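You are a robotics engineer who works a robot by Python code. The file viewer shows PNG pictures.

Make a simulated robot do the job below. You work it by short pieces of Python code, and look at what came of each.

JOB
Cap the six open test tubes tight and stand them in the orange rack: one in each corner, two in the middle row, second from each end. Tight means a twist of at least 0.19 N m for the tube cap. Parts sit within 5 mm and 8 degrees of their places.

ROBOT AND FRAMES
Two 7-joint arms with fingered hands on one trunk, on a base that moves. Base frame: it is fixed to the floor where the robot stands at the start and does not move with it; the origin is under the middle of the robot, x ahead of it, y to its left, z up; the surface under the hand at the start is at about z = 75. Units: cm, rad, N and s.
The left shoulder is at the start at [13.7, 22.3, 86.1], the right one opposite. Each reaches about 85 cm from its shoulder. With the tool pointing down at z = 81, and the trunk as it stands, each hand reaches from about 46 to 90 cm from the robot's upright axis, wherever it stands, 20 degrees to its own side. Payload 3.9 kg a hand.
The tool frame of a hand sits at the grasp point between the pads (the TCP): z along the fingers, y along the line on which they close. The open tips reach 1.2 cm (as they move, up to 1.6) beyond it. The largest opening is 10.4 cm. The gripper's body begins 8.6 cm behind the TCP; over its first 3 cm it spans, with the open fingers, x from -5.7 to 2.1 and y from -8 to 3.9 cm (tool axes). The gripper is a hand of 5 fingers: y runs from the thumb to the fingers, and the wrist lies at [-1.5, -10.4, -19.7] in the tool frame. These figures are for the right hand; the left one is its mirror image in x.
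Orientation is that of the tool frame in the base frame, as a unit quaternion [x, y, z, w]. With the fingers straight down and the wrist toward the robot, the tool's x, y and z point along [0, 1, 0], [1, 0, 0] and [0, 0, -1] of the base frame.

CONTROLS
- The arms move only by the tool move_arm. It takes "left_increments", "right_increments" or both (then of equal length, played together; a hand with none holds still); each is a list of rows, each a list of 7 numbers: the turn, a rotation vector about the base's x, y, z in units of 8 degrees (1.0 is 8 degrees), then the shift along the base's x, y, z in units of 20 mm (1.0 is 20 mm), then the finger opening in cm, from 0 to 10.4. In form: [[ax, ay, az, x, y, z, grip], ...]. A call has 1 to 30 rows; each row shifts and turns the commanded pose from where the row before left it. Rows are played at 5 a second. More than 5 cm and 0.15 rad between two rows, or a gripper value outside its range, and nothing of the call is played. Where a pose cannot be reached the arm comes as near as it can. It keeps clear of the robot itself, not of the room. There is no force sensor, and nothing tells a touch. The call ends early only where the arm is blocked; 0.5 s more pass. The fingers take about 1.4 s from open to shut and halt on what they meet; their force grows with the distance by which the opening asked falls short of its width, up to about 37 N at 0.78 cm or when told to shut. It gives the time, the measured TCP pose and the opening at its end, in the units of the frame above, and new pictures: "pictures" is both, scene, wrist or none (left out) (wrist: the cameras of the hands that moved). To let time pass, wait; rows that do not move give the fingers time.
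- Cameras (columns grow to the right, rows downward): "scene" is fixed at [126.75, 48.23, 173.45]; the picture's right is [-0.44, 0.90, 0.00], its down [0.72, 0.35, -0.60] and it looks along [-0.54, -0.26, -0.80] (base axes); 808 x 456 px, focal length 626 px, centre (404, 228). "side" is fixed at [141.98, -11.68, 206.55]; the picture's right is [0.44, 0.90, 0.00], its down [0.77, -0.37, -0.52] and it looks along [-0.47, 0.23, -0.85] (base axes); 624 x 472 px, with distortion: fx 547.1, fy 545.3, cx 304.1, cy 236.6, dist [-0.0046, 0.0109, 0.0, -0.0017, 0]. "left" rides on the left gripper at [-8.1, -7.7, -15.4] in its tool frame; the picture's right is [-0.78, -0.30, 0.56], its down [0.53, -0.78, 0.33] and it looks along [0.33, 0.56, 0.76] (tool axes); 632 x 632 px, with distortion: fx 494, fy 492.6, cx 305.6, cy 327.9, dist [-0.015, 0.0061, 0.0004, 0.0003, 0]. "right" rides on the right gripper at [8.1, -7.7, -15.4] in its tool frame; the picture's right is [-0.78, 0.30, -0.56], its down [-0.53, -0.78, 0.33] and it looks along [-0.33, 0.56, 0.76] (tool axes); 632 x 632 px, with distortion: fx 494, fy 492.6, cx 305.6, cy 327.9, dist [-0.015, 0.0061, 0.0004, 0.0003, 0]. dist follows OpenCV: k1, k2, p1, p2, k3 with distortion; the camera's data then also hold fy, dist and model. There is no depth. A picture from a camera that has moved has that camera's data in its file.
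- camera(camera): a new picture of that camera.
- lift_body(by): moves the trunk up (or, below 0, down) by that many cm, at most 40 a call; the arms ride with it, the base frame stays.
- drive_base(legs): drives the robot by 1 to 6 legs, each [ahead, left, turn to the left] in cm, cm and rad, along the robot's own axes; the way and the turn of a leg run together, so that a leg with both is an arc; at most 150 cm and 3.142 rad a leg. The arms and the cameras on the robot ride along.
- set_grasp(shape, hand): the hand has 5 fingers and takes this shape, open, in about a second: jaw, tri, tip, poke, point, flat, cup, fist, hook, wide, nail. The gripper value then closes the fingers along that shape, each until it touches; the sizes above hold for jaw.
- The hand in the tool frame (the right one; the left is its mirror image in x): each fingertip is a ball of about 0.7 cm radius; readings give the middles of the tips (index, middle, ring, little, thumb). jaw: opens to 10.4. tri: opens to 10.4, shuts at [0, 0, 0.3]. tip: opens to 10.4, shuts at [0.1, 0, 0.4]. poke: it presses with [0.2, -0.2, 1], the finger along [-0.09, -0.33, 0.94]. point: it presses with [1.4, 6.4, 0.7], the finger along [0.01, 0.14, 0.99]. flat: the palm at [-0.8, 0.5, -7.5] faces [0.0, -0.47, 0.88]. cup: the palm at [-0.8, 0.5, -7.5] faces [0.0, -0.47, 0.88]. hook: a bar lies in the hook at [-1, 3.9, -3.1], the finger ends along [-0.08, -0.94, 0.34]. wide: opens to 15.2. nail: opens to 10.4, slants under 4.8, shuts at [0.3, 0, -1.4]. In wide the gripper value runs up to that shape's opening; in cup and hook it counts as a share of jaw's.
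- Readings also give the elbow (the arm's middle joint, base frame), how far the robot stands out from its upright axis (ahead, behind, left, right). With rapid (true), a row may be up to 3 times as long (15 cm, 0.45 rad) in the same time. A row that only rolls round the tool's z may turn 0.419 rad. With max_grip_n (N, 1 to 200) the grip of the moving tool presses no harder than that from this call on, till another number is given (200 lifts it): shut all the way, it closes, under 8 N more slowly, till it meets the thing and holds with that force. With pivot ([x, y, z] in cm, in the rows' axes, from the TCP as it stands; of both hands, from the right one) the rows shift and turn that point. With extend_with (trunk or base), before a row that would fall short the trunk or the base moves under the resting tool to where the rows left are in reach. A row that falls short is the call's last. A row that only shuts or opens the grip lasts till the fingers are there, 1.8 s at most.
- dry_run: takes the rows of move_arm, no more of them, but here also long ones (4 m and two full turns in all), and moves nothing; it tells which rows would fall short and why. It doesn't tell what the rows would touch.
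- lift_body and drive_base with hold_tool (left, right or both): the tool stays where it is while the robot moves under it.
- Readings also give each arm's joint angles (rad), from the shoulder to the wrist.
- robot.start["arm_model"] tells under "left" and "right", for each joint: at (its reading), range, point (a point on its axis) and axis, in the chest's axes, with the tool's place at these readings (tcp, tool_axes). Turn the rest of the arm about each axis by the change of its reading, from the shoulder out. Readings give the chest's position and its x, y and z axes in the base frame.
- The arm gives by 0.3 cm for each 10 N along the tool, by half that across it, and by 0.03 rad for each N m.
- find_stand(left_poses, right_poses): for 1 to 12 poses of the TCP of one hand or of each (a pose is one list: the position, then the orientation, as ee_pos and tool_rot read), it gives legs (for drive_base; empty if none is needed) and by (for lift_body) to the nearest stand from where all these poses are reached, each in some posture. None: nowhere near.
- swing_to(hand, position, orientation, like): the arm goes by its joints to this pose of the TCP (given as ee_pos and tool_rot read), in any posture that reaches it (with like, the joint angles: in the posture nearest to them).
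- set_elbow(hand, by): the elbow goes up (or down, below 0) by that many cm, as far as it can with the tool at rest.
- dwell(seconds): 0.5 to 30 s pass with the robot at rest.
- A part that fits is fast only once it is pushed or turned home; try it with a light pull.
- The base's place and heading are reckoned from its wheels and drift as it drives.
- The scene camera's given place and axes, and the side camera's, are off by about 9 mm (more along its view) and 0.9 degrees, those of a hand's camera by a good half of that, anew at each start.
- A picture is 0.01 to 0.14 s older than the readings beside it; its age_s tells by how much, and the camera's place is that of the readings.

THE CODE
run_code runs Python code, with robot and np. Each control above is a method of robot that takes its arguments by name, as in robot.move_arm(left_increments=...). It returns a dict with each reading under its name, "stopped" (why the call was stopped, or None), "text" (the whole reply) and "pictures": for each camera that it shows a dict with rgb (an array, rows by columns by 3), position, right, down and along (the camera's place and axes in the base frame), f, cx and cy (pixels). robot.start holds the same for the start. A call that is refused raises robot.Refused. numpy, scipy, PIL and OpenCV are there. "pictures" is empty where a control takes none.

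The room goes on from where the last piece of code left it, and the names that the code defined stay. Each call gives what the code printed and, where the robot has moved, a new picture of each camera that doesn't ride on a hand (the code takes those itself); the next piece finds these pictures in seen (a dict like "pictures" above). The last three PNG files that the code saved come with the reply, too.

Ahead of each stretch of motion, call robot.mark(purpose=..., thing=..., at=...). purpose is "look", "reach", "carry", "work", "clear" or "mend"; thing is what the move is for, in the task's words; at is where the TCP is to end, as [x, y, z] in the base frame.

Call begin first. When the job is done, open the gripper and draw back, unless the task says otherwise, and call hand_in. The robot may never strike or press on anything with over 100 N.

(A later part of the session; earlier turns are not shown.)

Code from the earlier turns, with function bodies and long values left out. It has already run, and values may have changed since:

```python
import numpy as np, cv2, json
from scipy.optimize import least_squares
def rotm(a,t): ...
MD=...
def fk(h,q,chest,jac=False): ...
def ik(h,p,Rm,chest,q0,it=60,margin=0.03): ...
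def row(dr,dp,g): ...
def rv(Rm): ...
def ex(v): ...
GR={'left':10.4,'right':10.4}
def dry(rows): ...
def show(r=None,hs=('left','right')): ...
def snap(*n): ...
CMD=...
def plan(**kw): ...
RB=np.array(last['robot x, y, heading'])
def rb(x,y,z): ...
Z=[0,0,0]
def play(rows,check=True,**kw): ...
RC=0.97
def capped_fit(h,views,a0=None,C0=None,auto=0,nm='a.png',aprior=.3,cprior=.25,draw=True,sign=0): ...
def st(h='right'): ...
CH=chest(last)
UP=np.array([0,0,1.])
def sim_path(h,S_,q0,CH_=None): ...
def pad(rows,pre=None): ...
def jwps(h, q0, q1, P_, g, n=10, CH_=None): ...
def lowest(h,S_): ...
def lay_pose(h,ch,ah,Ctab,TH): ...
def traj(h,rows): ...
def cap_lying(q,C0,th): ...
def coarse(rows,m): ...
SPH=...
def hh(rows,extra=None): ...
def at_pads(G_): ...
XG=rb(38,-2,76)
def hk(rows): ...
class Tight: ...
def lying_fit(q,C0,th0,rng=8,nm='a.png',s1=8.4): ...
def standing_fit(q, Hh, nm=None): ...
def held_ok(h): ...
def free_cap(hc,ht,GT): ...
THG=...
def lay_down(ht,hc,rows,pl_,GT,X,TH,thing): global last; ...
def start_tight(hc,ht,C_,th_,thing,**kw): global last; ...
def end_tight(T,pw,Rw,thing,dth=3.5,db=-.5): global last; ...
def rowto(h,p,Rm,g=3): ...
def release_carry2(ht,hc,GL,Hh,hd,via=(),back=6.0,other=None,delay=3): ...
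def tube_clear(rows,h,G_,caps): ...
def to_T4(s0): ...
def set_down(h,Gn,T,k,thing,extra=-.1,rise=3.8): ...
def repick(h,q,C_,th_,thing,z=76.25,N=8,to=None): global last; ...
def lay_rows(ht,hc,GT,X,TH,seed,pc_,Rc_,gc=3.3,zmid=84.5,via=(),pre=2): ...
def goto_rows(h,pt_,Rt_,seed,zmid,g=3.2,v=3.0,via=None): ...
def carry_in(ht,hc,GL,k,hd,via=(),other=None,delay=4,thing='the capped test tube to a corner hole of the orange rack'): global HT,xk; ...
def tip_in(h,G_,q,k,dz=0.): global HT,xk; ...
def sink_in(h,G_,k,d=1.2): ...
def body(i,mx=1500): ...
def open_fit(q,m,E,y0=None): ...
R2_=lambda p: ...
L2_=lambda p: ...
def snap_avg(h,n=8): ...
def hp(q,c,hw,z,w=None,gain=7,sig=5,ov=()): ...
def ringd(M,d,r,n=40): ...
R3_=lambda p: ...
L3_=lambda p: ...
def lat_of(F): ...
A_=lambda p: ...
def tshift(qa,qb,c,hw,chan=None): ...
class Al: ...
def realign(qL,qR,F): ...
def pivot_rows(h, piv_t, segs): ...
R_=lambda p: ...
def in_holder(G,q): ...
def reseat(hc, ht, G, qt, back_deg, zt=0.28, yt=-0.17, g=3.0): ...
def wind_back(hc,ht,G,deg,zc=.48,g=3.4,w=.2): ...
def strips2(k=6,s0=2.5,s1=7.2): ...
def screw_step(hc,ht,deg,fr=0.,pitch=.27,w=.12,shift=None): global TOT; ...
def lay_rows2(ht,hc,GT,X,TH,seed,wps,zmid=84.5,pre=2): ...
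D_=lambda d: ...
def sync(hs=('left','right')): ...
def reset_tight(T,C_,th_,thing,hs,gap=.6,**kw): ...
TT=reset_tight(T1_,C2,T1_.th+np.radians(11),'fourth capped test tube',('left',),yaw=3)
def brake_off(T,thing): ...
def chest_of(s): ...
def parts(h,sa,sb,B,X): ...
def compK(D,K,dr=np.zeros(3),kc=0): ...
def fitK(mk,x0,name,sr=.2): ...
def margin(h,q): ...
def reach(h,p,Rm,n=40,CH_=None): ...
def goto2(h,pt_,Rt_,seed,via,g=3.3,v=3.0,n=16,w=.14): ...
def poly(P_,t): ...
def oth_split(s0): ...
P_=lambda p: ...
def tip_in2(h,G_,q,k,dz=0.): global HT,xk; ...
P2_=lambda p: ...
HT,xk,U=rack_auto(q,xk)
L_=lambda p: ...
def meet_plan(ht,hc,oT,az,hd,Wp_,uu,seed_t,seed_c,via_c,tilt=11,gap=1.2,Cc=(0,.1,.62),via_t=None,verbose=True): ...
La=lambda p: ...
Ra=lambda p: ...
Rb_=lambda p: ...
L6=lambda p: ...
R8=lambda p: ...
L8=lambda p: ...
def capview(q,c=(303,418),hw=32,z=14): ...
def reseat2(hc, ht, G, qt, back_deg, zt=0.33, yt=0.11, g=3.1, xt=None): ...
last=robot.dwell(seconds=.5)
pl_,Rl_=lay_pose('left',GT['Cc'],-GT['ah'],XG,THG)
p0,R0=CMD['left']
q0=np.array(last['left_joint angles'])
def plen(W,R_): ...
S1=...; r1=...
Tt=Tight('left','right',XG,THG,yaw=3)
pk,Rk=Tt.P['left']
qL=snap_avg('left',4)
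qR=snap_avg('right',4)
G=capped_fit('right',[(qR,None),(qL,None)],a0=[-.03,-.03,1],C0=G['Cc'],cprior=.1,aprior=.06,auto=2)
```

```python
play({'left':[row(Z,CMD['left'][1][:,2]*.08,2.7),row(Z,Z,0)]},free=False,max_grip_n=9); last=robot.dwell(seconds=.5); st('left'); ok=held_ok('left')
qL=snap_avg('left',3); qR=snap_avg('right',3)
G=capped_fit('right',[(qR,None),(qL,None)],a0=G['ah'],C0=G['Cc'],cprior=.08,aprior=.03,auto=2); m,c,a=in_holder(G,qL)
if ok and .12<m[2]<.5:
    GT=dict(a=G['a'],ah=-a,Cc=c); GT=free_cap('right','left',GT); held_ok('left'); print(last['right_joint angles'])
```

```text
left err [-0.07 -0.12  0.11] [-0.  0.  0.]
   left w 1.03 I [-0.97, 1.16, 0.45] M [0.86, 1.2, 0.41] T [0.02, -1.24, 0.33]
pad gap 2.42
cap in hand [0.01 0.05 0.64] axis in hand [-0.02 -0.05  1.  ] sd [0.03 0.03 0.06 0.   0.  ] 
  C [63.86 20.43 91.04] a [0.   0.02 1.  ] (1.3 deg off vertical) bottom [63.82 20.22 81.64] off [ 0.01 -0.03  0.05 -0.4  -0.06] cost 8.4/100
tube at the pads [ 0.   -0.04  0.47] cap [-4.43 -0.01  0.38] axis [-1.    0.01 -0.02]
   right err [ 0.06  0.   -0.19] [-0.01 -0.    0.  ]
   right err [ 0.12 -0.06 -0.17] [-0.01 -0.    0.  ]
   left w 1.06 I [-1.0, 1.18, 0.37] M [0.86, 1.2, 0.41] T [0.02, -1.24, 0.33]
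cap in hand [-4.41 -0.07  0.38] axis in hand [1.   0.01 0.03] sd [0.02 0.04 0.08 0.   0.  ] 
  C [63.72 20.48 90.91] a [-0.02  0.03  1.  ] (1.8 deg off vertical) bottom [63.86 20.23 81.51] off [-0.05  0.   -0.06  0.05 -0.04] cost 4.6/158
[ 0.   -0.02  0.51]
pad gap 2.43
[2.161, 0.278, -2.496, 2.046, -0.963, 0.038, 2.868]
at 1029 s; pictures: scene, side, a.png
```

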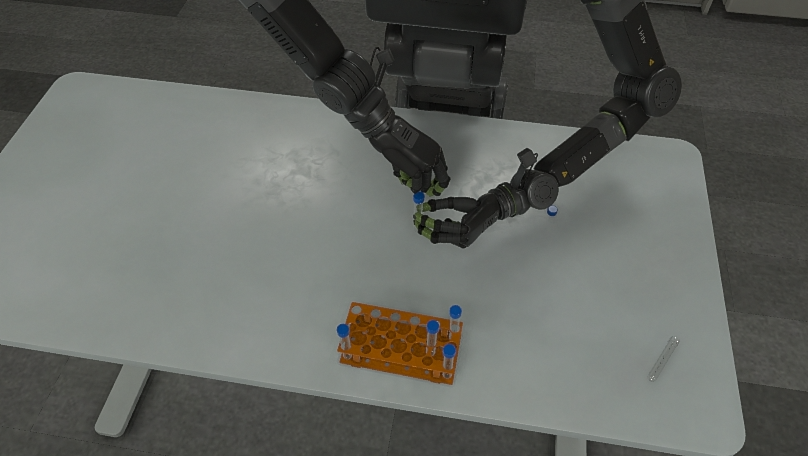

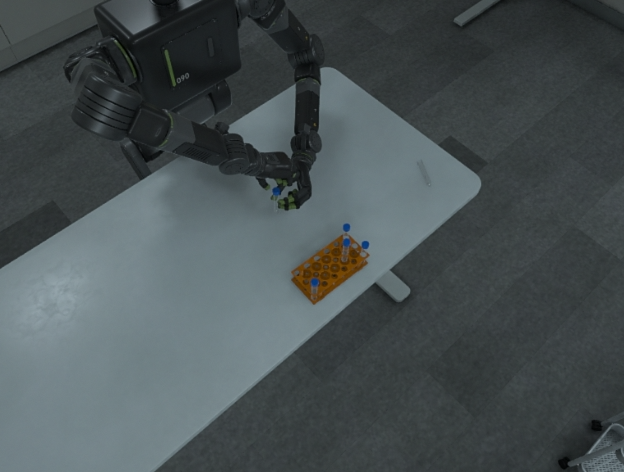

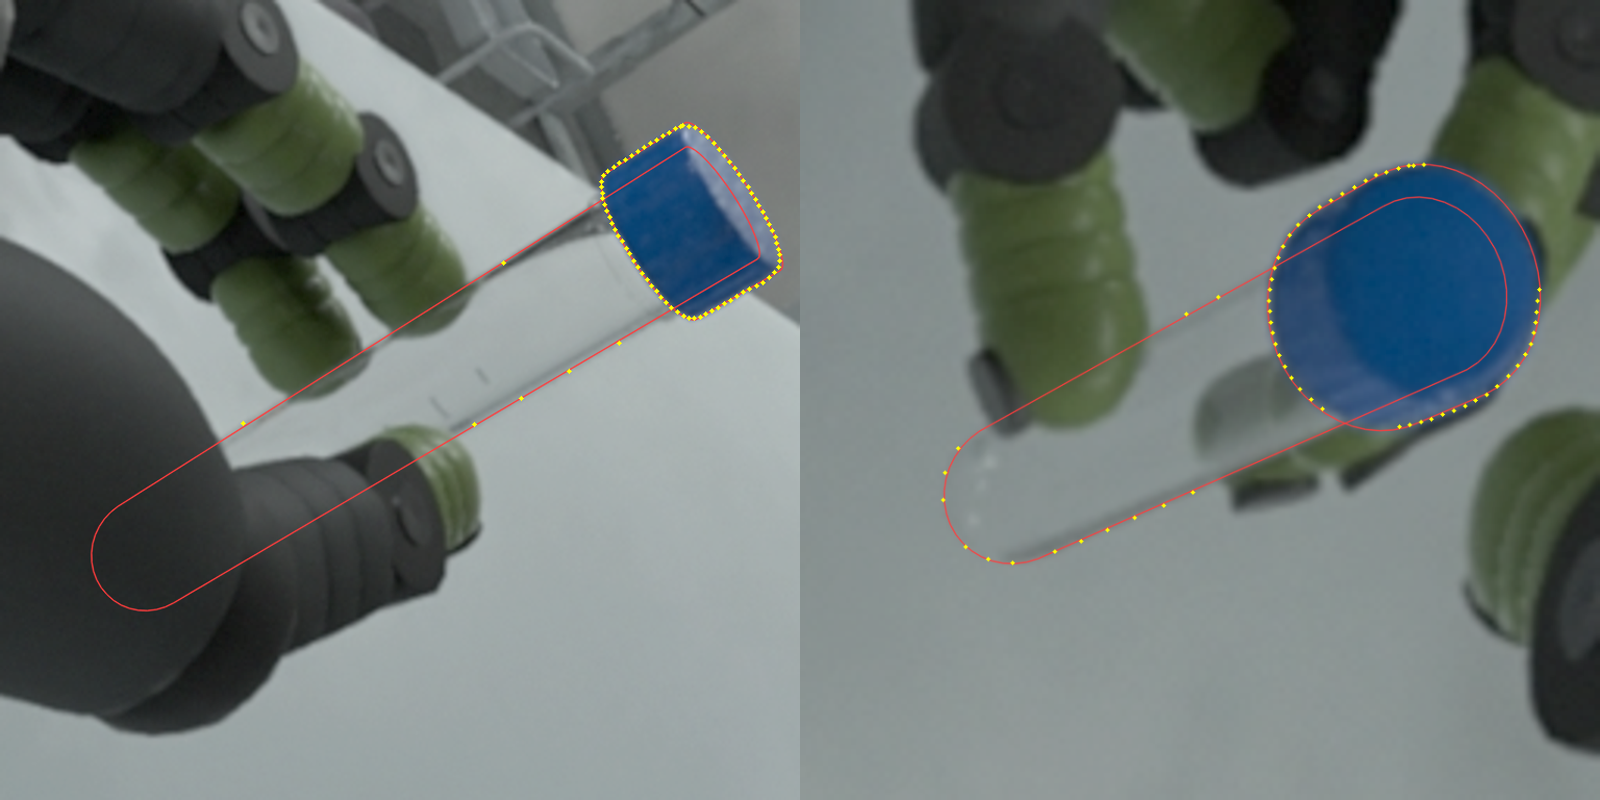

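```python
sync()
def lay_rows3(ht,hc,GT,X,TH,seed,wps,pre=3,zmid=86,w=.13):
    pl_,Rl_=lay_pose(ht,GT['Cc'],-GT['ah'],X,TH); p,Rm=CMD[ht]; q0=np.array(last[ht+'_joint angles'])
    q1,ok=ik(ht,pl_+UP*3,Rl_,CH,seed,it=100); print(np.round(q1,2),ok)
    W=jwps(ht,q0,q1,[p,np.r_[(p[:2]+pl_[:2])/2,zmid],pl_+UP*3],0,n=16)
    r1,S1=plan(v=2.6,w=w,**{ht:[w_[:3] for w_ in W[:-1]]+[(pl_+UP*3,Rl_,0),(pl_+UP*.7,Rl_,0)]})
    r2,S2=plan(**{hc:wps})
    rows=pad({**r1,**r2},{ht:pre}); low=[min((p_+R_@GT['Cc'])[2]-RC,(p_+R_@GT['Bh'])[2]-.75) for p_,R_ in traj(ht,rows)]
    print(len(r1[ht]),len(r2[hc]),hh(rows,(ht,GT['Cc'],GT['ah'])),'\ntube low',np.round(low,1),'hand low',lowest(ht,S1[ht][:-3]),np.round(sim_path(ht,S1[ht],q0)[-1],2)); print(np.round(sim_path(hc,S2[hc],last[hc+'_joint angles'])[::2],2))
    A={h:coarse(rows[h],28) for h in rows}; A[ht]=A[ht]+[row(Z,-UP*.75,0)]; A[hc]=A[hc]+[row(Z,Z,3.3)]
    print([l[:260] for l in robot.dry_run(left_increments=A['left'],right_increments=A['right'])['text'].split('\n') if 'fingertips' not in l])
    return rows,pl_,Rl_
Rbk=Tt.P['right'][1]; pr,Rr=CMD['right']; print(pr, (rotm(UP,-RB[2])@(Tt.P['right'][0]-np.r_[RB[:2],0])))
wps=[(rb(37,-7,96),ex(rv(Rbk@Rr.T)*.4)@Rr,3.3),(rb(40,-17,88),Rbk,3.3)]
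rows,pl_,Rl_=lay_rows3('left','right',GT,XG,THG,[1.23,-.33,-2.03,.45,-.94,1.6,.9],wps)
print(pl_,[np.round(HT(k)[:2],1) for k in((0,0),(0,2),(5,0))])
```

```text
left bookkeeping off by [-0.02 -0.03 -0.01]
right bookkeeping off by [ 0.02  0.06 -0.12]
[63.89 20.49 95.21] [ 40.89 -12.98  73.68]
[ 1.33 -0.16 -1.98  0.78 -0.91  1.45  0.98] True
27 7 [ 2.8  2.4  3.5  5.8  6.6  7.8  9.8 10.5  9.9  9.3  8.7  8.1  7.7  7.4  6.9  6.4  6.   5.7  5.4  5.3  5.3  5.3  4.9  4.4  3.7  3.2  2.5  1.8  1.1  1.4  1.6] 
tube low [80.8 80.8 80.8 80.8 80.7 80.7 80.7 80.8 81.  81.2 81.4 81.7 81.9 81.9 81.9 81.9 81.8 81.8 81.7 81.6 81.4 80.9 80.4 79.9 79.5 79.2 78.8 78.5 78.1 76.7 75.8] hand low 78.7245144242589 [ 1.12 -0.15 -1.57  0.7  -1.37  1.6   1.01  1.  ]
[[ 2.16  0.27 -2.49  2.04 -0.96  0.04  2.87  1.  ]
 [ 2.09  0.55 -2.41  2.08 -1.08  0.21  2.65  1.  ]
 [ 1.88  0.85 -2.24  2.04 -1.08  0.42  2.19  1.  ]
 [ 1.64  1.01 -2.09  1.91 -0.96  0.55  1.68  1.  ]]
['every row is in reach']
[68.63 13.94 76.51] [array([82.7, 17.5]), array([89.3, 19.1]), array([78.7, 34.1])]
at 1029 s; pictures: scene, side
```

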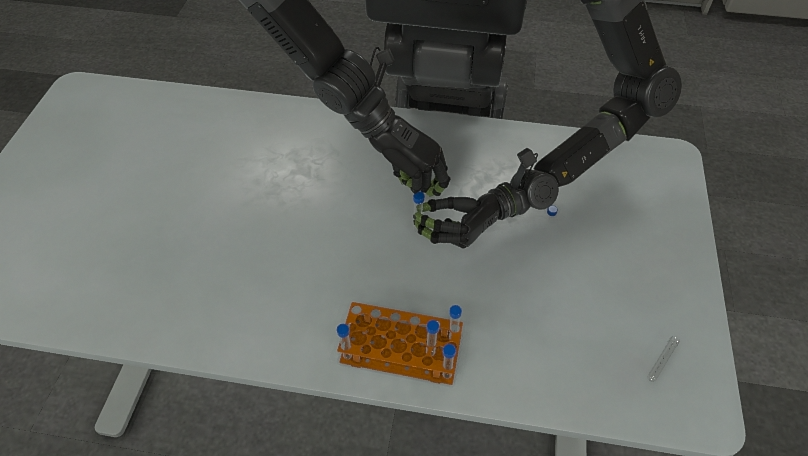

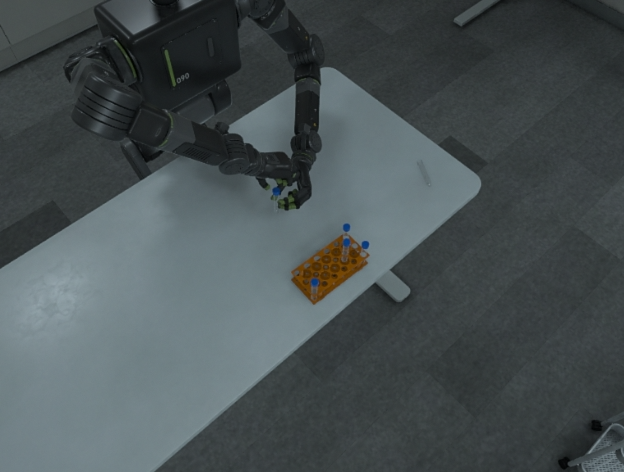

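```python
def rack_clear(rows,h,holes,shape='tri'):
    S_=SPH[shape]*([-1,1,1,1] if h=='left' else 1); P_=[np.r_[HT(k)[:2],z] for k in holes for z in(81,83,85)]+[np.r_[HT((i,j))[:2],79.2] for i in range(6) for j in range(3)]; P_=np.array(P_); o=[]
    for p_,R_2 in traj(h,rows):
        A=p_+S_[:,:3]@R_2.T; o.append((np.linalg.norm(A[:,None]-P_[None],axis=2)-S_[:,3:]-1.2).min())
    return np.round(o,1)
STANDING=[(5,0),(5,2),(0,2),(4,1)]
wps=[(rb(37,-8,96),ex(rv(Rbk@Rr.T)*.4)@Rr,3.3),(rb(40,-22,87),Rbk,3.3)]
rows,pl_,Rl_=lay_rows3('left','right',GT,XG,THG,[1.23,-.33,-2.03,.45,-.94,1.6,.9],wps,pre=2)
rc_=rack_clear(rows,'left',STANDING); print(rc_)
if rc_.min()>2 and hh(rows,('left',GT['Cc'],GT['ah'])).min()>2:
    robot.mark(purpose='carry',thing='fifth capped test tube (lay it on the table to tighten its cap)',at=[float(v) for v in pl_])
    play(rows); st('left'); held_ok('left'); show(); qL=snap('left')
    GT=capped_fit('left',[(qL,None)],a0=GT['ah'],C0=GT['Cc'],cprior=.1,aprior=.03,auto=2); print(at_pads(GT))
```

```text
[ 1.33 -0.16 -1.98  0.78 -0.91  1.45  0.98] True
27 9 [ 2.8  2.4  3.4  5.6  6.8  8.   9.8 11.9 13.1 13.5 12.9 12.4 12.1 11.8 11.2 10.8 10.4 10.1  9.8  9.7  9.6  9.2  8.6  8.   7.3  6.7  6.3  5.8  5.7  5.9] 
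tube low [80.8 80.8 80.8 80.7 80.7 80.7 80.8 81.  81.2 81.4 81.7 81.9 81.9 81.9 81.9 81.8 81.8 81.7 81.6 81.4 80.9 80.4 79.9 79.5 79.2 78.8 78.5 78.1 76.7 75.8] hand low 78.7245144242589 [ 1.12 -0.15 -1.57  0.7  -1.37  1.6   1.01  1.  ]
[[ 2.16  0.27 -2.49  2.04 -0.96  0.04  2.87  1.  ]
 [ 2.1   0.54 -2.42  2.08 -1.07  0.19  2.67  1.  ]
 [ 1.94  0.85 -2.28  2.07 -1.07  0.41  2.27  1.  ]
 [ 1.74  1.03 -2.16  1.97 -0.98  0.54  1.82  1.  ]
 [ 1.59  1.11 -2.06  1.84 -0.86  0.65  1.44  1.  ]]
['every row is in reach']
[11.9 11.9 11.9 11.8 11.8 11.2 10.6 10.2  9.9  9.7  9.6  9.1  8.7  8.3  8.   7.2  6.4  5.6  5.1  4.9  5.2  5.8  6.8  8.1  9.3  9.2  9.1  8.9  8.2  7.9]
   left err [-0.07  0.04 -0.01] [0. 0. 0.]
   right err [ 0.   -0.    0.13] [0. 0. 0.]
   left w 1.04 I [-1.0, 1.18, 0.37] M [0.86, 1.2, 0.41] T [-0.12, -1.25, 0.28]
pad gap 2.44
t 1035.7 stopped None chest [27.33, 9.46, 120.96]
left [68.56 13.98 77.2 ] x [ 0.43 -0.9   0.  ] z [-0. -0. -1.] hd -154.6 w 1.04 
   q [1.126, -0.147, -1.585, 0.719, -1.356, 1.59, 1.018] elb [54.58, 33.27, 106.6] 
   tips [[-1.0, 1.18, 0.37], [0.86, 1.2, 0.41], [2.55, -0.37, -6.61], [3.68, -0.62, -7.16], [-0.12, -1.25, 0.28]]
right [73.84 -0.88 87.13] x [-0.85 -0.45 -0.29] z [ 0.21  0.21 -0.95] hd 119.3 w 3.44 
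   q [1.562, 1.131, -2.046, 1.813, -0.827, 0.674, 1.36] elb [59.37, -34.41, 120.18] 
   tips [[0.92, 2.29, 0.33], [-0.92, 2.32, 0.39], [-2.46, -0.69, -5.51], [-3.78, -0.84, -6.23], [0.0, -2.5, 0.3]]
cap in hand [-4.45 -0.07  0.38] axis in hand [ 1.   -0.01  0.03] sd [0.02 0.04 0.08 0.01 0.01] 
  C [66.75 18.13 76.85] a [-0.43  0.9   0.03] (88.3 deg off vertical) bottom [70.82  9.67 76.57] off [-0.] cost 5.7/91
[ 0.   -0.09  0.52]
at 1036 s; pictures: scene, side, a.png
```

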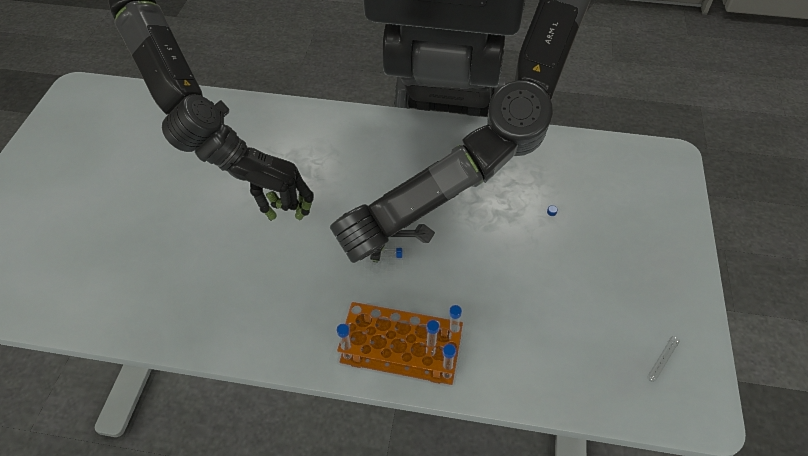

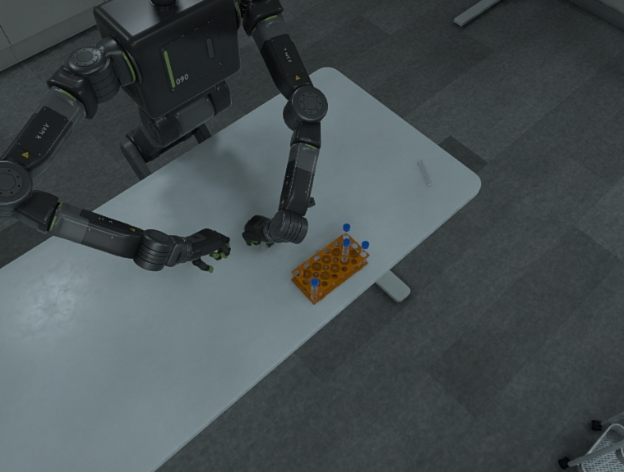

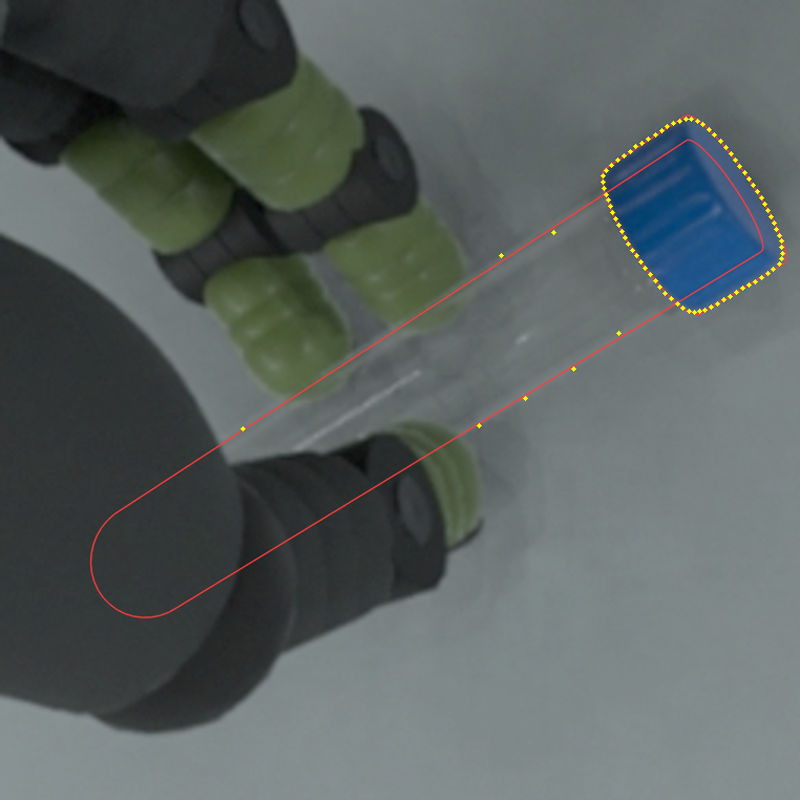

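```python
nm5='fifth capped test tube'
play({'left':[row(Z,-UP*.72*f,0) for f in(.5,.33,.17)]},free=False); st('left')
robot.mark(purpose='clear',thing='let go of the '+nm5+' on the table',at=[float(v) for v in CMD['left'][0]+UP*3])
play({'left':[row(Z,Z,g) for g in(1.2,2.0,3.2)]},free=False); play({'left':[row(Z,UP*z,3.2) for z in(.6,1.2,1.4)]})
qL=snap_avg('left',3); CT,thT=lying_fit(qL,XG,THG,s1=7.5); print(CT,np.degrees(thT-THG))
```

```text
left err [ 0.07 -0.01  0.04] [0. 0. 0.]
   left w 1.04 I [-1.0, 1.18, 0.37] M [0.86, 1.2, 0.41] T [-0.12, -1.25, 0.28]
   left err [ 0.08 -0.    0.02] [0. 0. 0.]
   left err [-0.06 -0.04 -0.09] [0. 0. 0.]
cap [66.75 18.01 76.09] th 115.0
[66.75 18.01 76.09] 0.200000000000013
at 1041 s; pictures: scene, side, a.png
```

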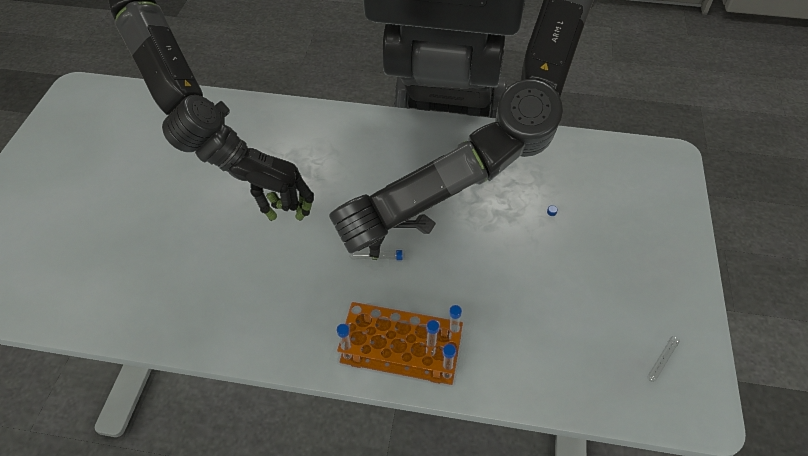

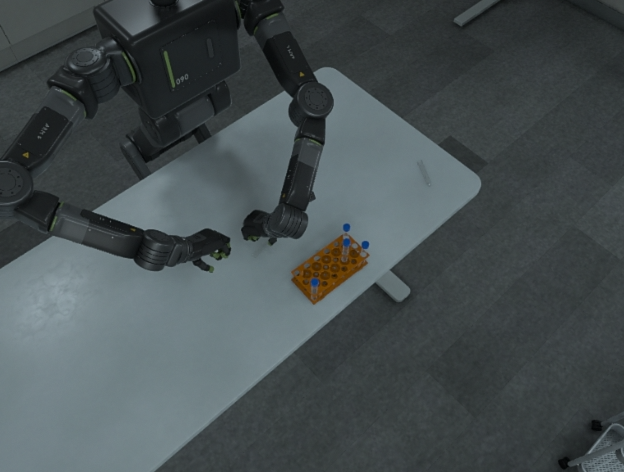

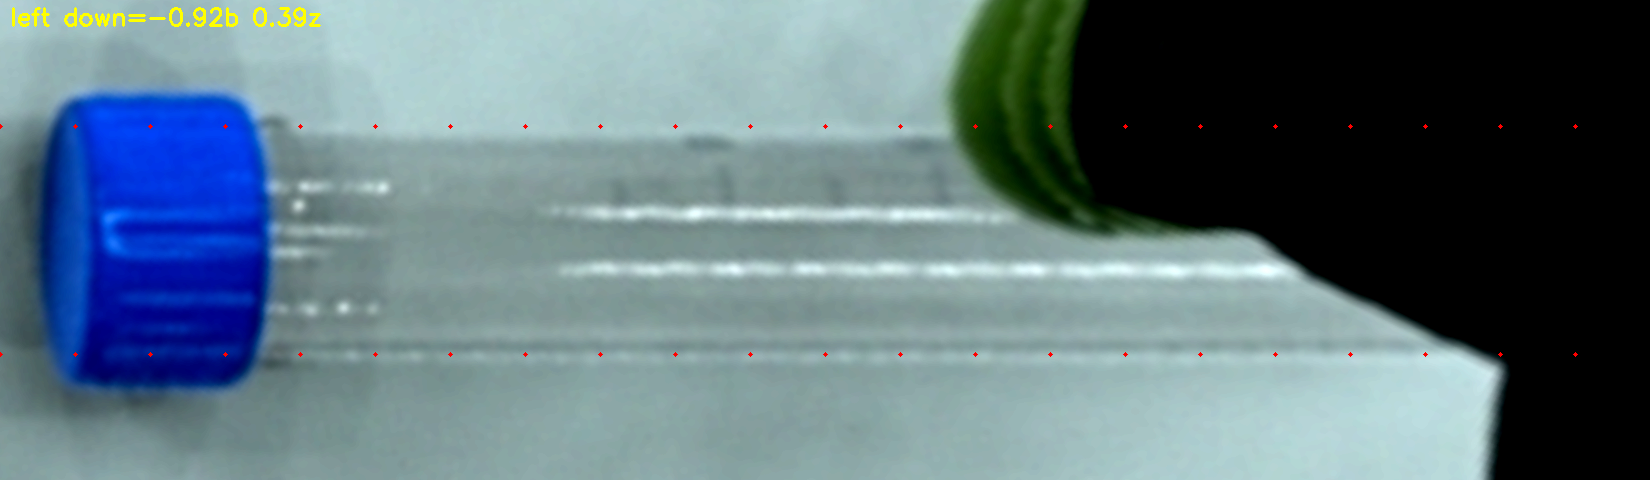

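```python
sync(); Tt=Tight('left','right',CT,thT,yaw=3); pk,Rk=Tt.P['left']; p0,R0=CMD['left']; q0=np.array(last['left_joint angles']); print(q0)
pw=pk+UP*9+Tt.a*3
for mid in([66,20,88],[64,22,90],[68,22,92]):
    q1,ok=ik('left',pw,Rk,CH,[1.0,.2,-1.8,1.8,.4,-1.65,2.05],it=100)
    W=jwps('left',q0,q1,[p0,mid,pw],3.2,n=20)
    r1,S1=plan(v=3,w=.146,left=[w_[:3] for w_ in W[:-1]]+[(pw,Rk,3.2)])
    print(mid,np.round(q1,2),ok,round(plen(W,R0)),len(r1['left'])); Q=sim_path('left',S1['left'],q0); print(np.round(Q[::4],2),np.round(Q[-1],2)); print('low',np.round([lowest('left',[s_]) for s_ in S1['left'][::3]],1),'rack',rack_clear(r1,'left',STANDING).min(),'hh',hh(r1).min())
    print(dry(r1)[:300])
```

```text
left bookkeeping off by [0.02 0.04 0.04]
right bookkeeping off by [-0.02  0.01 -0.02]
[ 1.16 -0.11 -1.57  0.81 -1.34  1.61  1.08]
[66, 20, 88] [ 1.15  0.26 -1.77  1.98  0.47 -1.8   1.95] True 201 26
[[ 1.16 -0.12 -1.57  0.79 -1.34  1.62  1.07  1.  ]
 [ 1.06  0.28 -1.41  1.32 -1.31  1.24  1.3   1.  ]
 [ 0.88  0.52 -1.29  1.58 -1.27  0.86  1.59  1.  ]
 [ 0.79  0.7  -1.32  1.82 -1.45  0.4   2.15  1.  ]
 [ 0.18  0.46 -0.62  2.05 -2.33  0.76  2.97  1.  ]
 [-0.12 -0.16 -0.21  2.17 -2.83  1.23  2.97  0.  ]
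 [-0.25 -0.25 -0.06  2.15 -2.83  1.14  2.97  0.  ]] [-0.3  -0.27 -0.03  2.15 -2.83  1.08  2.97  0.  ]
low [78.6 79.7 80.4 81.3 82.4 83.9 85.  83.8 82.6] rack 8.9 hh 5.4
every row is in reach
[64, 22, 90] [ 1.15  0.26 -1.77  1.98  0.47 -1.8   1.95] True 202 27
[[ 1.16 -0.12 -1.57  0.79 -1.34  1.62  1.07  1.  ]
 [ 1.06  0.29 -1.41  1.34 -1.31  1.25  1.3   1.  ]
 [ 0.89  0.55 -1.29  1.62 -1.26  0.89  1.57  1.  ]
 [ 0.78  0.74 -1.28  1.85 -1.37  0.46  2.04  1.  ]
 [ 0.26  0.65 -0.73  2.09 -2.21  0.63  2.97  1.  ]
 [-0.13 -0.12 -0.22  2.27 -2.81  1.28  2.97  1.  ]
 [-0.22 -0.23 -0.08  2.18 -2.83  1.21  2.97  0.  ]] [-0.3  -0.27 -0.03  2.15 -2.83  1.08  2.97  0.  ]
low [78.6 80.  81.1 82.1 83.4 85.1 86.7 85.5 83.4 81.9] rack 8.9 hh 5.4
every row is in reach
[68, 22, 92] [ 1.15  0.26 -1.77  1.98  0.47 -1.8   1.95] True 203 27
[[ 1.16 -0.12 -1.57  0.79 -1.34  1.62  1.07  1.  ]
 [ 1.08  0.29 -1.41  1.33 -1.31  1.26  1.29  1.  ]
 [ 0.92  0.54 -1.27  1.6  -1.26  0.89  1.56  1.  ]
 [ 0.81  0.73 -1.25  1.83 -1.35  0.46  2.01  1.  ]
 [ 0.32  0.62 -0.7   2.07 -2.22  0.62  2.97  1.  ]
 [-0.07 -0.14 -0.22  2.2  -2.83  1.23  2.97  1.  ]
 [-0.2  -0.24 -0.08  2.16 -2.83  1.2   2.97  0.  ]] [-0.3  -0.27 -0.03  2.15 -2.83  1.08  2.97  0.  ]
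low [78.6 80.6 82.1 83.6 85.4 87.6 88.3 85.9 83.5 81.9] rack 8.9 hh 5.4
every row is in reach
at 1041 s; pictures: scene, side
```

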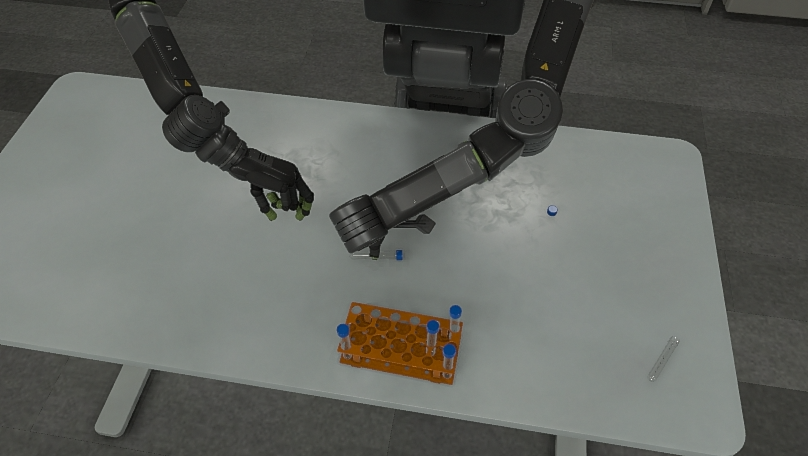

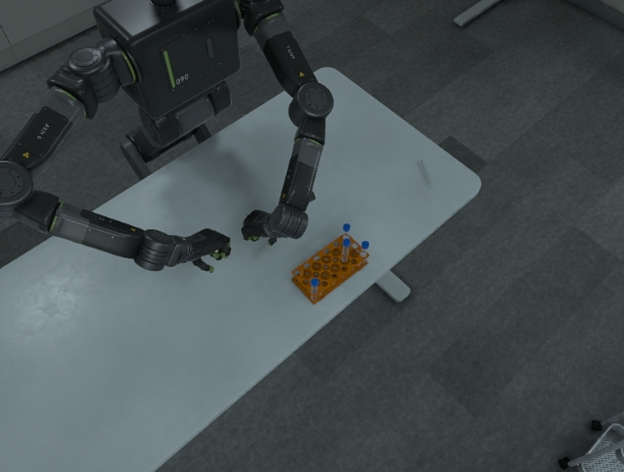

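```python
q1,ok=ik('left',pw,Rk,CH,[1.0,.2,-1.8,1.8,.4,-1.65,2.05],it=100)
print('joint-linear:'); 
for t in np.linspace(0,1,9):
    p_,R_2,_=fk('left',q0*(1-t)+q1*t,CH); print(np.round(p_,1),round(lowest('left',[(p_,R_2)]),1),end=' | ')
print()
def blend(h,q0,q1,P_,g,k5,k7,n=20):
    P_=np.array(P_,float); c=np.r_[0,np.cumsum(np.linalg.norm(np.diff(P_,axis=0),axis=1))]; c/=c[-1]; o=[]; rg=MD[h]['rg']
    for t in np.linspace(0,1,n+1)[1:]:
        qb=q0*(1-t)+q1*t; s_=np.sin(np.pi*t); qb[4]+=k5*s_; qb[6]+=k7*s_; X=np.array([np.interp(t,c,P_[:,k]) for k in range(3)])
        s=least_squares(lambda x:np.r_[(fk(h,np.r_[x,qb[4:]],CH)[0]-X)*3,x-qb[:4]],qb[:4]); o.append((X,fk(h,np.r_[s.x,qb[4:]],CH)[1],g))
    return o
W0=jwps('left',q0,q1,[p0,[66,20,88],pw],3.2,n=20)
for off in np.arange(-.6,.61,.15):
    # lean the hand sideways (about the wrist's second cross axis) in the middle of the way
    W=[]
    for i,w_ in enumerate(W0):
        t=(i+1)/20; W.append((w_[0],w_[1]@ex(np.array([0,.885,-.466])*off*np.sin(np.pi*t)),3.2))
    r1,S1=plan(v=3,w=.146,left=W[:-1]+[(pw,Rk,3.2)]); Q=sim_path('left',S1['left'],q0); print(round(off,2),len(r1['left']),np.round(Q[-1],2),'max step',np.abs(np.diff(Q[:,:7],axis=0)).max().round(2),'min q6',np.abs(Q[:,5]).min().round(2))
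print(MD['left']['ax'] if 'ax' in MD['left'] else MD['left'].keys())
```

```text
joint-linear:
[68.4 13.8 79.6] 78.5 | [70.3  4.6 81.4] 79.6 | [72.6 -1.9 85.7] 83.1 | [75.5 -4.7 90.2] 87.1 | [78.2 -3.8 92.6] 89.5 | [79.4  0.  91.8] 88.8 | [77.6  5.8 88.5] 85.8 | [72.3 13.  84.8] 82.9 | [64.1 21.1 83.2] 81.9 | 
-0.6 27 [ 1.66  0.01 -2.27  1.98  0.86 -1.42  2.42  1.  ] max step 0.47 min q6 0.09
-0.45 27 [ 1.66  0.01 -2.28  1.98  0.86 -1.42  2.42  1.  ] max step 0.59 min q6 0.16
-0.3 27 [ 1.65  0.02 -2.26  1.98  0.85 -1.43  2.41  1.  ] max step 0.61 min q6 0.15
-0.15 26 [-0.3  -0.27 -0.03  2.15 -2.83  1.08  2.97  0.  ] max step 0.45 min q6 0.23
0.0 26 [-0.3  -0.27 -0.03  2.15 -2.83  1.08  2.97  0.  ] max step 0.42 min q6 0.29
0.15 26 [-0.3  -0.27 -0.03  2.15 -2.83  1.08  2.97  0.  ] max step 0.39 min q6 0.31
0.3 27 [-0.4  -0.37 -0.02  2.16 -2.83  0.91  2.79  0.  ] max step 0.55 min q6 0.29
0.45 27 [-0.4  -0.37 -0.02  2.16 -2.83  0.91  2.79  0.  ] max step 0.39 min q6 0.24
0.6 27 [-0.4  -0.37 -0.02  2.16 -2.83  0.91  2.79  0.  ] max step 0.39 min q6 0.2
dict_keys(['at', 'rg', 'p', 'a', 'tcp', 'R'])
at 1041 s; pictures: none, as the robot has not moved
```

```python
best=[]
for mid in([66,20,88],[69,13,88]):
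  W0=jwps('left',q0,q1,[p0,mid,pw],3.2,n=20)
  for off in(-.9,-.7,-.5,-.3):
    for rl in(-.8,-.4,0,.4):
        W=[(w_[0],w_[1]@ex((np.array([0,.885,-.466])*off+np.array([0,.466,.885])*rl)*np.sin(np.pi*(i+1)/20)),3.2) for i,w_ in enumerate(W0)]
        r1,S1=plan(v=3,w=.146,left=W[:-1]+[(pw,Rk,3.2)]); Q=sim_path('left',S1['left'],q0)
        if Q[:,7].min()>0 and Q[-1,5]<0:
            dq=np.diff(Q[:,:7],axis=0); best.append((np.linalg.norm(dq,axis=1).sum()+2*np.abs(Q[-1,:7]-q1).max(),mid,off,rl,len(r1['left']),np.abs(dq).max(),Q[-1,:7],r1,S1))
best.sort(key=lambda b:b[0])
for b_ in best[:8]: print(round(b_[0],2),b_[1:5],round(b_[5],2),np.round(b_[6],2))
r1,S1=best[0][7:]; print(np.round(sim_path('left',S1['left'],q0)[::2],2)); print('low',np.round([lowest('left',[s_]) for s_ in S1['left'][::3]],1),'rack',rack_clear(r1,'left',STANDING).min(),'hh',hh(r1).min(),dry(r1)[:300])
```

```text
6.87 ([66, 20, 88], -0.7, -0.8, 31) 0.35 [ 1.41  0.17 -2.03  1.98  0.68 -1.64  2.19]
6.88 ([69, 13, 88], -0.3, -0.8, 30) 0.28 [ 1.58  0.07 -2.2   1.98  0.81 -1.49  2.35]
6.9 ([66, 20, 88], -0.5, -0.8, 30) 0.36 [ 1.5   0.12 -2.12  1.98  0.75 -1.57  2.27]
6.92 ([69, 13, 88], -0.5, -0.8, 30) 0.33 [ 1.54  0.1  -2.16  1.98  0.78 -1.54  2.31]
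6.96 ([69, 13, 88], -0.7, -0.8, 31) 0.32 [ 1.46  0.15 -2.08  1.98  0.72 -1.6   2.24]
6.98 ([66, 20, 88], -0.3, -0.8, 30) 0.33 [ 1.56  0.08 -2.18  1.98  0.79 -1.51  2.33]
7.07 ([69, 13, 88], -0.5, -0.4, 28) 0.37 [ 1.61  0.04 -2.23  1.98  0.83 -1.46  2.38]
7.08 ([66, 20, 88], -0.5, -0.4, 28) 0.44 [ 1.58  0.07 -2.2   1.98  0.81 -1.5   2.35]
[[ 1.16 -0.12 -1.57  0.79 -1.34  1.62  1.07  1.  ]
 [ 1.17 -0.05 -1.55  0.9  -1.32  1.56  1.3   1.  ]
 [ 1.15  0.01 -1.5   0.9  -1.25  1.53  1.53  1.  ]
 [ 1.13  0.05 -1.45  0.88 -1.17  1.51  1.7   1.  ]
 [ 1.08  0.1  -1.39  0.86 -1.07  1.49  1.85  1.  ]
 [ 1.02  0.18 -1.33  0.87 -0.97  1.45  1.99  1.  ]
 [ 0.94  0.27 -1.26  0.93 -0.86  1.36  2.13  1.  ]
 [ 0.83  0.37 -1.19  1.06 -0.76  1.22  2.26  1.  ]
 [ 0.7   0.49 -1.12  1.25 -0.68  1.01  2.37  1.  ]
 [ 0.56  0.63 -1.06  1.5  -0.63  0.69  2.47  1.  ]
 [ 0.53  0.77 -1.15  1.78 -0.69  0.24  2.63  1.  ]
 [ 0.97  0.85 -1.75  1.99 -0.58 -0.34  2.73  1.  ]
 [ 1.23  0.73 -2.02  2.13 -0.2  -0.77  2.51  1.  ]
 [ 1.34  0.56 -2.08  2.17  0.11 -1.13  2.37  1.  ]
 [ 1.4   0.36 -2.06  2.12  0.41 -1.42  2.28  1.  ]
 [ 1.41  0.2  -2.03  2.01  0.64 -1.61  2.21  1.  ]]
low [78.6 79.7 80.3 80.7 81.5 80.7 81.6 83.5 83.6 82.7 82.1] rack 2.4 hh 5.4 every row is in reach
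at 1041 s; pictures: scene, side
```

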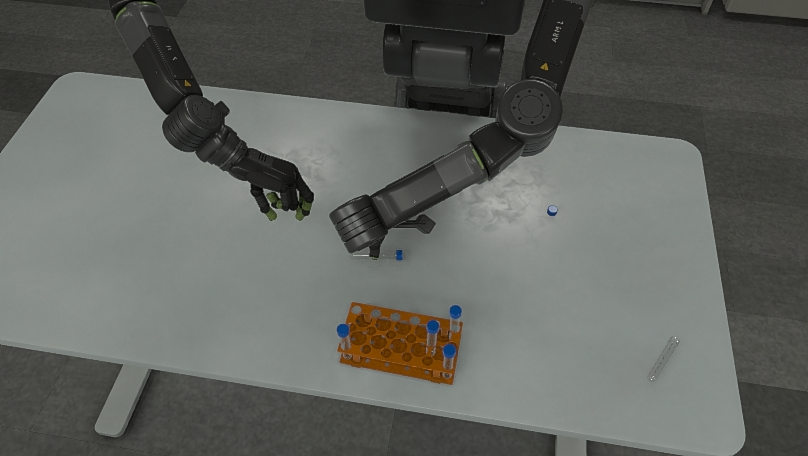

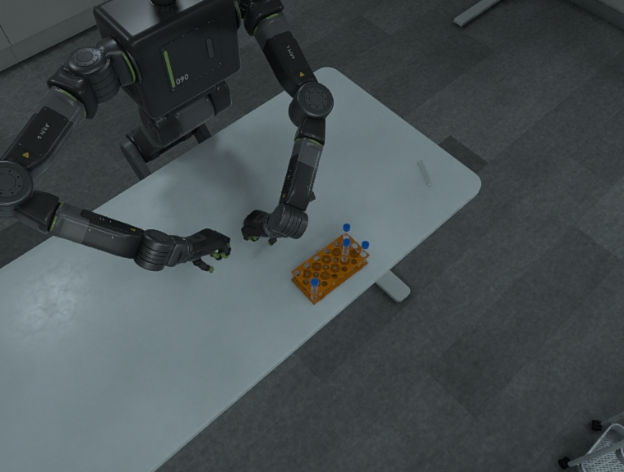

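```python
best=[]
for mid in([64,15,91],[63,13,92]):
  W0=jwps('left',q0,q1,[p0,mid,pw],3.2,n=20)
  for off in(-.8,-.6):
    for rl in(-.7,-.45,-.2):
        W=[(w_[0],w_[1]@ex((np.array([0,.885,-.466])*off+np.array([0,.466,.885])*rl)*np.sin(np.pi*(i+1)/20)),3.2) for i,w_ in enumerate(W0)]
        r1,S1=plan(v=3,w=.146,left=W[:-1]+[(pw,Rk,3.2)]); Q=sim_path('left',S1['left'],q0); rc_=rack_clear(r1,'left',STANDING).min(); h_=hh(r1).min()
        if Q[:,7].min()>0 and Q[-1,5]<0:
            dq=np.diff(Q[:,:7],axis=0); print(mid,off,rl,len(r1['left']),np.abs(dq).max().round(2),np.round(Q[-1,:7],2),rc_,h_)
            if rc_>5 and h_>4 and len(r1['left'])<=30: best.append((np.linalg.norm(dq,axis=1).sum()+2*np.abs(Q[-1,:7]-q1).max(),r1,S1))
best.sort(key=lambda b:b[0]); r1=best[0][1]
pb,Rb=Tt.P['right']; r2,S2=plan(v=1.5,right=[(pb+UP*9-Tt.a*3,Rb,3.3)]); rows=pad({**r1,**r2},{'right':len(r1['left'])-len(r2['right'])}); print(hh(rows))
if hh(rows).min()>3:
    robot.mark(purpose='reach',thing='cap of the '+nm5+' (to roll it tight)',at=[float(v) for v in pw]); play(rows); show()
```

```text
[64, 15, 91] -0.8 -0.7 31 0.31 [ 1.43  0.16 -2.05  1.98  0.7  -1.62  2.21] 2.9 5.2
[64, 15, 91] -0.8 -0.45 30 0.33 [ 1.51  0.12 -2.13  1.98  0.75 -1.56  2.28] 4.1 5.3
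[64, 15, 91] -0.8 -0.2 29 0.4 [ 1.58  0.07 -2.2   1.98  0.81 -1.5   2.35] 5.6 5.4
[64, 15, 91] -0.6 -0.7 30 0.32 [ 1.49  0.13 -2.11  1.98  0.74 -1.57  2.27] 6.3 5.4
[64, 15, 91] -0.6 -0.45 29 0.37 [ 1.55  0.09 -2.17  1.98  0.79 -1.52  2.33] 7.2 5.4
[64, 15, 91] -0.6 -0.2 28 0.45 [ 1.61  0.04 -2.23  1.98  0.83 -1.46  2.38] 8.5 5.4
[63, 13, 92] -0.8 -0.7 31 0.3 [ 1.44  0.16 -2.06  1.98  0.7  -1.62  2.22] 3.8 4.8
[63, 13, 92] -0.8 -0.45 30 0.34 [ 1.51  0.11 -2.13  1.98  0.76 -1.56  2.29] 5.1 4.8
[63, 13, 92] -0.8 -0.2 29 0.4 [ 1.59  0.06 -2.2   1.98  0.81 -1.49  2.36] 6.6 4.9
[63, 13, 92] -0.6 -0.7 30 0.33 [ 1.5   0.12 -2.12  1.98  0.75 -1.57  2.28] 7.1 5.1
[63, 13, 92] -0.6 -0.45 29 0.38 [ 1.56  0.08 -2.18  1.98  0.79 -1.52  2.33] 8.1 5.1
[63, 13, 92] -0.6 -0.2 28 0.45 [ 1.62  0.04 -2.24  1.98  0.83 -1.46  2.39] 8.9 5.3
[ 5.4  5.4  5.5  5.5  5.8  6.2  6.8  7.3  7.6  7.6  7.8  8.1  8.5  9.   9.5 10.1 10.7 11.3 11.8 12.3 12.9 13.5 14.2 14.8 14.9 14.4 13.9 13.3 10.6  8.7  7.8]
   left err [0.03 0.1  0.09] [-0.    0.    0.01]
   right err [0.04 0.13 0.03] [-0. -0. -0.]
t 1047.1 stopped None chest [27.2, 9.67, 121.01]
left [64.11 21.16 83.28] x [-0.47  0.88  0.07] z [-0.02  0.07 -1.  ] hd 28.2 w 3.15 
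   q [1.349, 0.199, -1.967, 1.981, 0.639, -1.693, 2.142] elb [54.41, 44.8, 112.7] 
   tips [[-0.87, 2.3, 0.34], [0.96, 2.25, 0.4], [2.5, -0.7, -5.55], [3.6, -0.88, -6.23], [0.04, -2.38, 0.28]]
right [73.69  5.56 82.71] x [-0.85 -0.44 -0.29] z [ 0.22  0.21 -0.95] hd 119.2 w 3.44 
   q [1.463, 0.925, -2.053, 1.737, -0.843, 0.511, 1.412] elb [63.56, -29.47, 117.48] 
   tips [[0.92, 2.29, 0.33], [-0.92, 2.32, 0.39], [-2.46, -0.69, -5.51], [-3.78, -0.84, -6.23], [0.0, -2.5, 0.3]]
at 1047 s; pictures: scene, side
```

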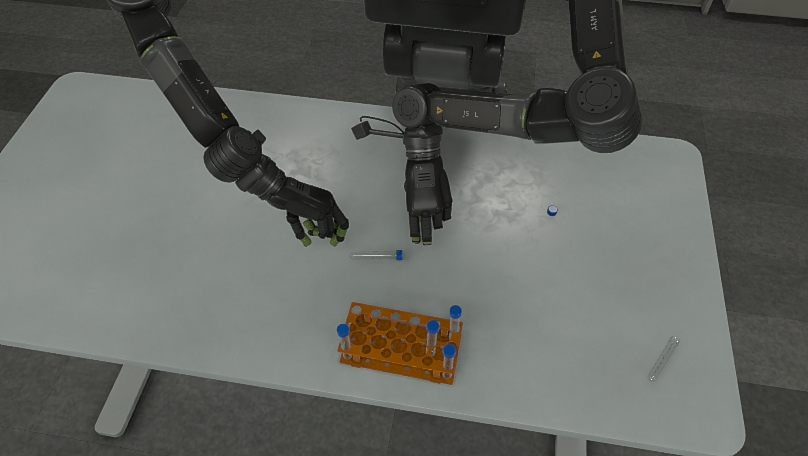

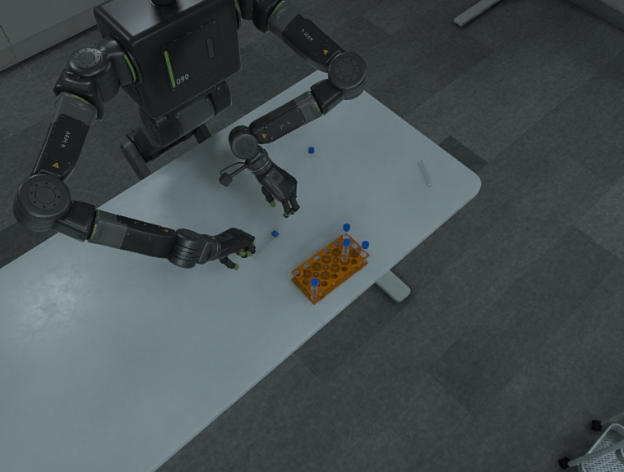

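```python
qL=snap_avg('left',3); qR=snap_avg('right',3)
C1_,t1_=lying_fit(qL,CT,thT,rng=3,s1=7.5,nm='b.png'); Cr=cap_lying(qR,C1_,t1_); print(CT,C1_,Cr,np.degrees([thT,t1_]))
def start_tight2(hc,ht,C_,th_,thing,gap=.6,**kw):
    global last
    T=Tight(hc,ht,C_,th_,**kw); robot.mark(purpose='reach',thing=thing+' (knuckle groove on its end, knuckle on its cap)',at=[float(v) for v in T.P[ht][0]+UP*gap])
    for h in(ht,hc):
        if last[h+'_shape']!='hook': last=robot.set_grasp(shape='hook',hand=h); GR[h]=10.4
    rows={}
    for h in(hc,ht):
        p,Rm=CMD[h]; pk,Rk=T.P[h]; d=pk+UP*gap-p; v=rv(Rk@Rm.T)
        rows[h]=[row(v*fx,d*[fx,fx,fz],max(.6,10.4-2.5*(i+1))) for i,(fx,fz) in enumerate(((.08,.02),(.16,.05),(.2,.08),(.2,.11),(.17,.14),(.12,.16),(.07,.16),(0,.14),(0,.09),(0,.05)))]
    g=hk(rows); print(g)
    if g.min()<1.2: raise RuntimeError('too near')
    play(rows,free=False,max_grip_n=200); sync(); T.snap(); T.hov={h:T.q[h]['tool'][0]-CMD[h][0] for h in(hc,ht)}; st(hc); st(ht)
    C2,t2=lying_fit(T.q[hc],C_,th_,rng=4,s1=6.5,nm=None); print('moved',np.round(T.B@(C2-C_),2),'turned %.1f'%np.degrees(t2-th_)); T.ok=np.linalg.norm(C2-C_)<.45 and abs(t2-th_)<.045 and max(last[h+'_grip_width'] for h in(hc,ht))<.5
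    return T
if np.linalg.norm(C1_-CT)<.35 and abs(t1_-thT)<.03:
    CT=(CT+C1_+np.r_[Cr[:2],CT[2]])/3; thT=(thT+t1_)/2; TTold=TT; sync()
    TT=start_tight2('left','right',CT,thT,nm5,yaw=3); print(TT.ok); TT.errs('hover'); TT.pics(1); show()
```

```text
cap [66.85 18.15 76.09] th 115.0
[66.75 18.01 76.09] [66.85 18.15 76.09] [66.81 17.92 76.09] [114.98 114.98]
left bookkeeping off by [ 0.06 -0.05 -0.02]
right bookkeeping off by [-0.01 -0.04  0.01]
[7.7 7.4 6.8 6.1 4.9 4.  3.3 2.9 2.9 2.9 2.9]
   left err [-0.05  0.09  0.  ] [-0.  0.  0.]
   right err [-0.09 -0.   -0.06] [ 0.  0. -0.]
left bookkeeping off by [ 0.04 -0.03  0.13]
right bookkeeping off by [-0.02 -0.09  0.13]
   left w 0.95 I [-0.66, 0.18, -4.83] M [0.99, 0.39, -4.51] T [-3.91, 5.32, -4.32]
   right w 0.93 I [0.69, 0.46, -4.79] M [-1.08, 0.4, -4.58] T [3.9, 5.36, -4.26]
cap [66.84 17.98 76.09] th 115.0
moved [-0.06  0.02 -0.  ] turned 0.0
False
  hover left  err [ 0.16 -0.02 -0.08] mrad [ 2.  0. -0.] force (a,b,z) [ 3. -1. -1.] at [0.12 0.01 0.66] tips [[-0.66, 0.18, -4.83], [0.99, 0.39, -4.51], [2.79, 0.15, -4.68]]
  hover right err [ 0.11  0.03 -0.18] mrad [ 0.  1. -2.] force (a,b,z) [ 2.  2. -4.] at [ 0.03 -0.03  0.55] tips [[0.69, 0.46, -4.79], [-1.08, 0.4, -4.58], [-2.72, 0.16, -4.59]]
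t 1052.9 stopped None chest [27.34, 9.69, 121.15]
left [65.35 18.45 74.79] x [-0.47  0.88  0.07] z [-0.02  0.07 -1.  ] hd 28.0 w 0.95 
   q [1.199, 0.072, -2.066, 1.702, 0.531, -1.557, 2.161] elb [53.73, 40.86, 107.63] 
   tips [[-0.66, 0.18, -4.83], [0.99, 0.39, -4.51], [2.79, 0.15, -4.68], [4.52, 0.32, -4.76], [-3.91, 5.32, -4.32]]
right [72.34  8.16 74.22] x [-0.85 -0.45 -0.29] z [ 0.21  0.21 -0.95] hd 119.3 w 0.93 
   q [1.223, 0.782, -1.986, 1.564, -0.817, 0.417, 1.285] elb [64.52, -25.8, 111.71] 
   tips [[0.69, 0.46, -4.79], [-1.08, 0.4, -4.58], [-2.72, 0.16, -4.59], [-4.52, 0.3, -4.77], [3.9, 5.36, -4.26]]
at 1053 s; pictures: scene, side, a.png, b.png
```

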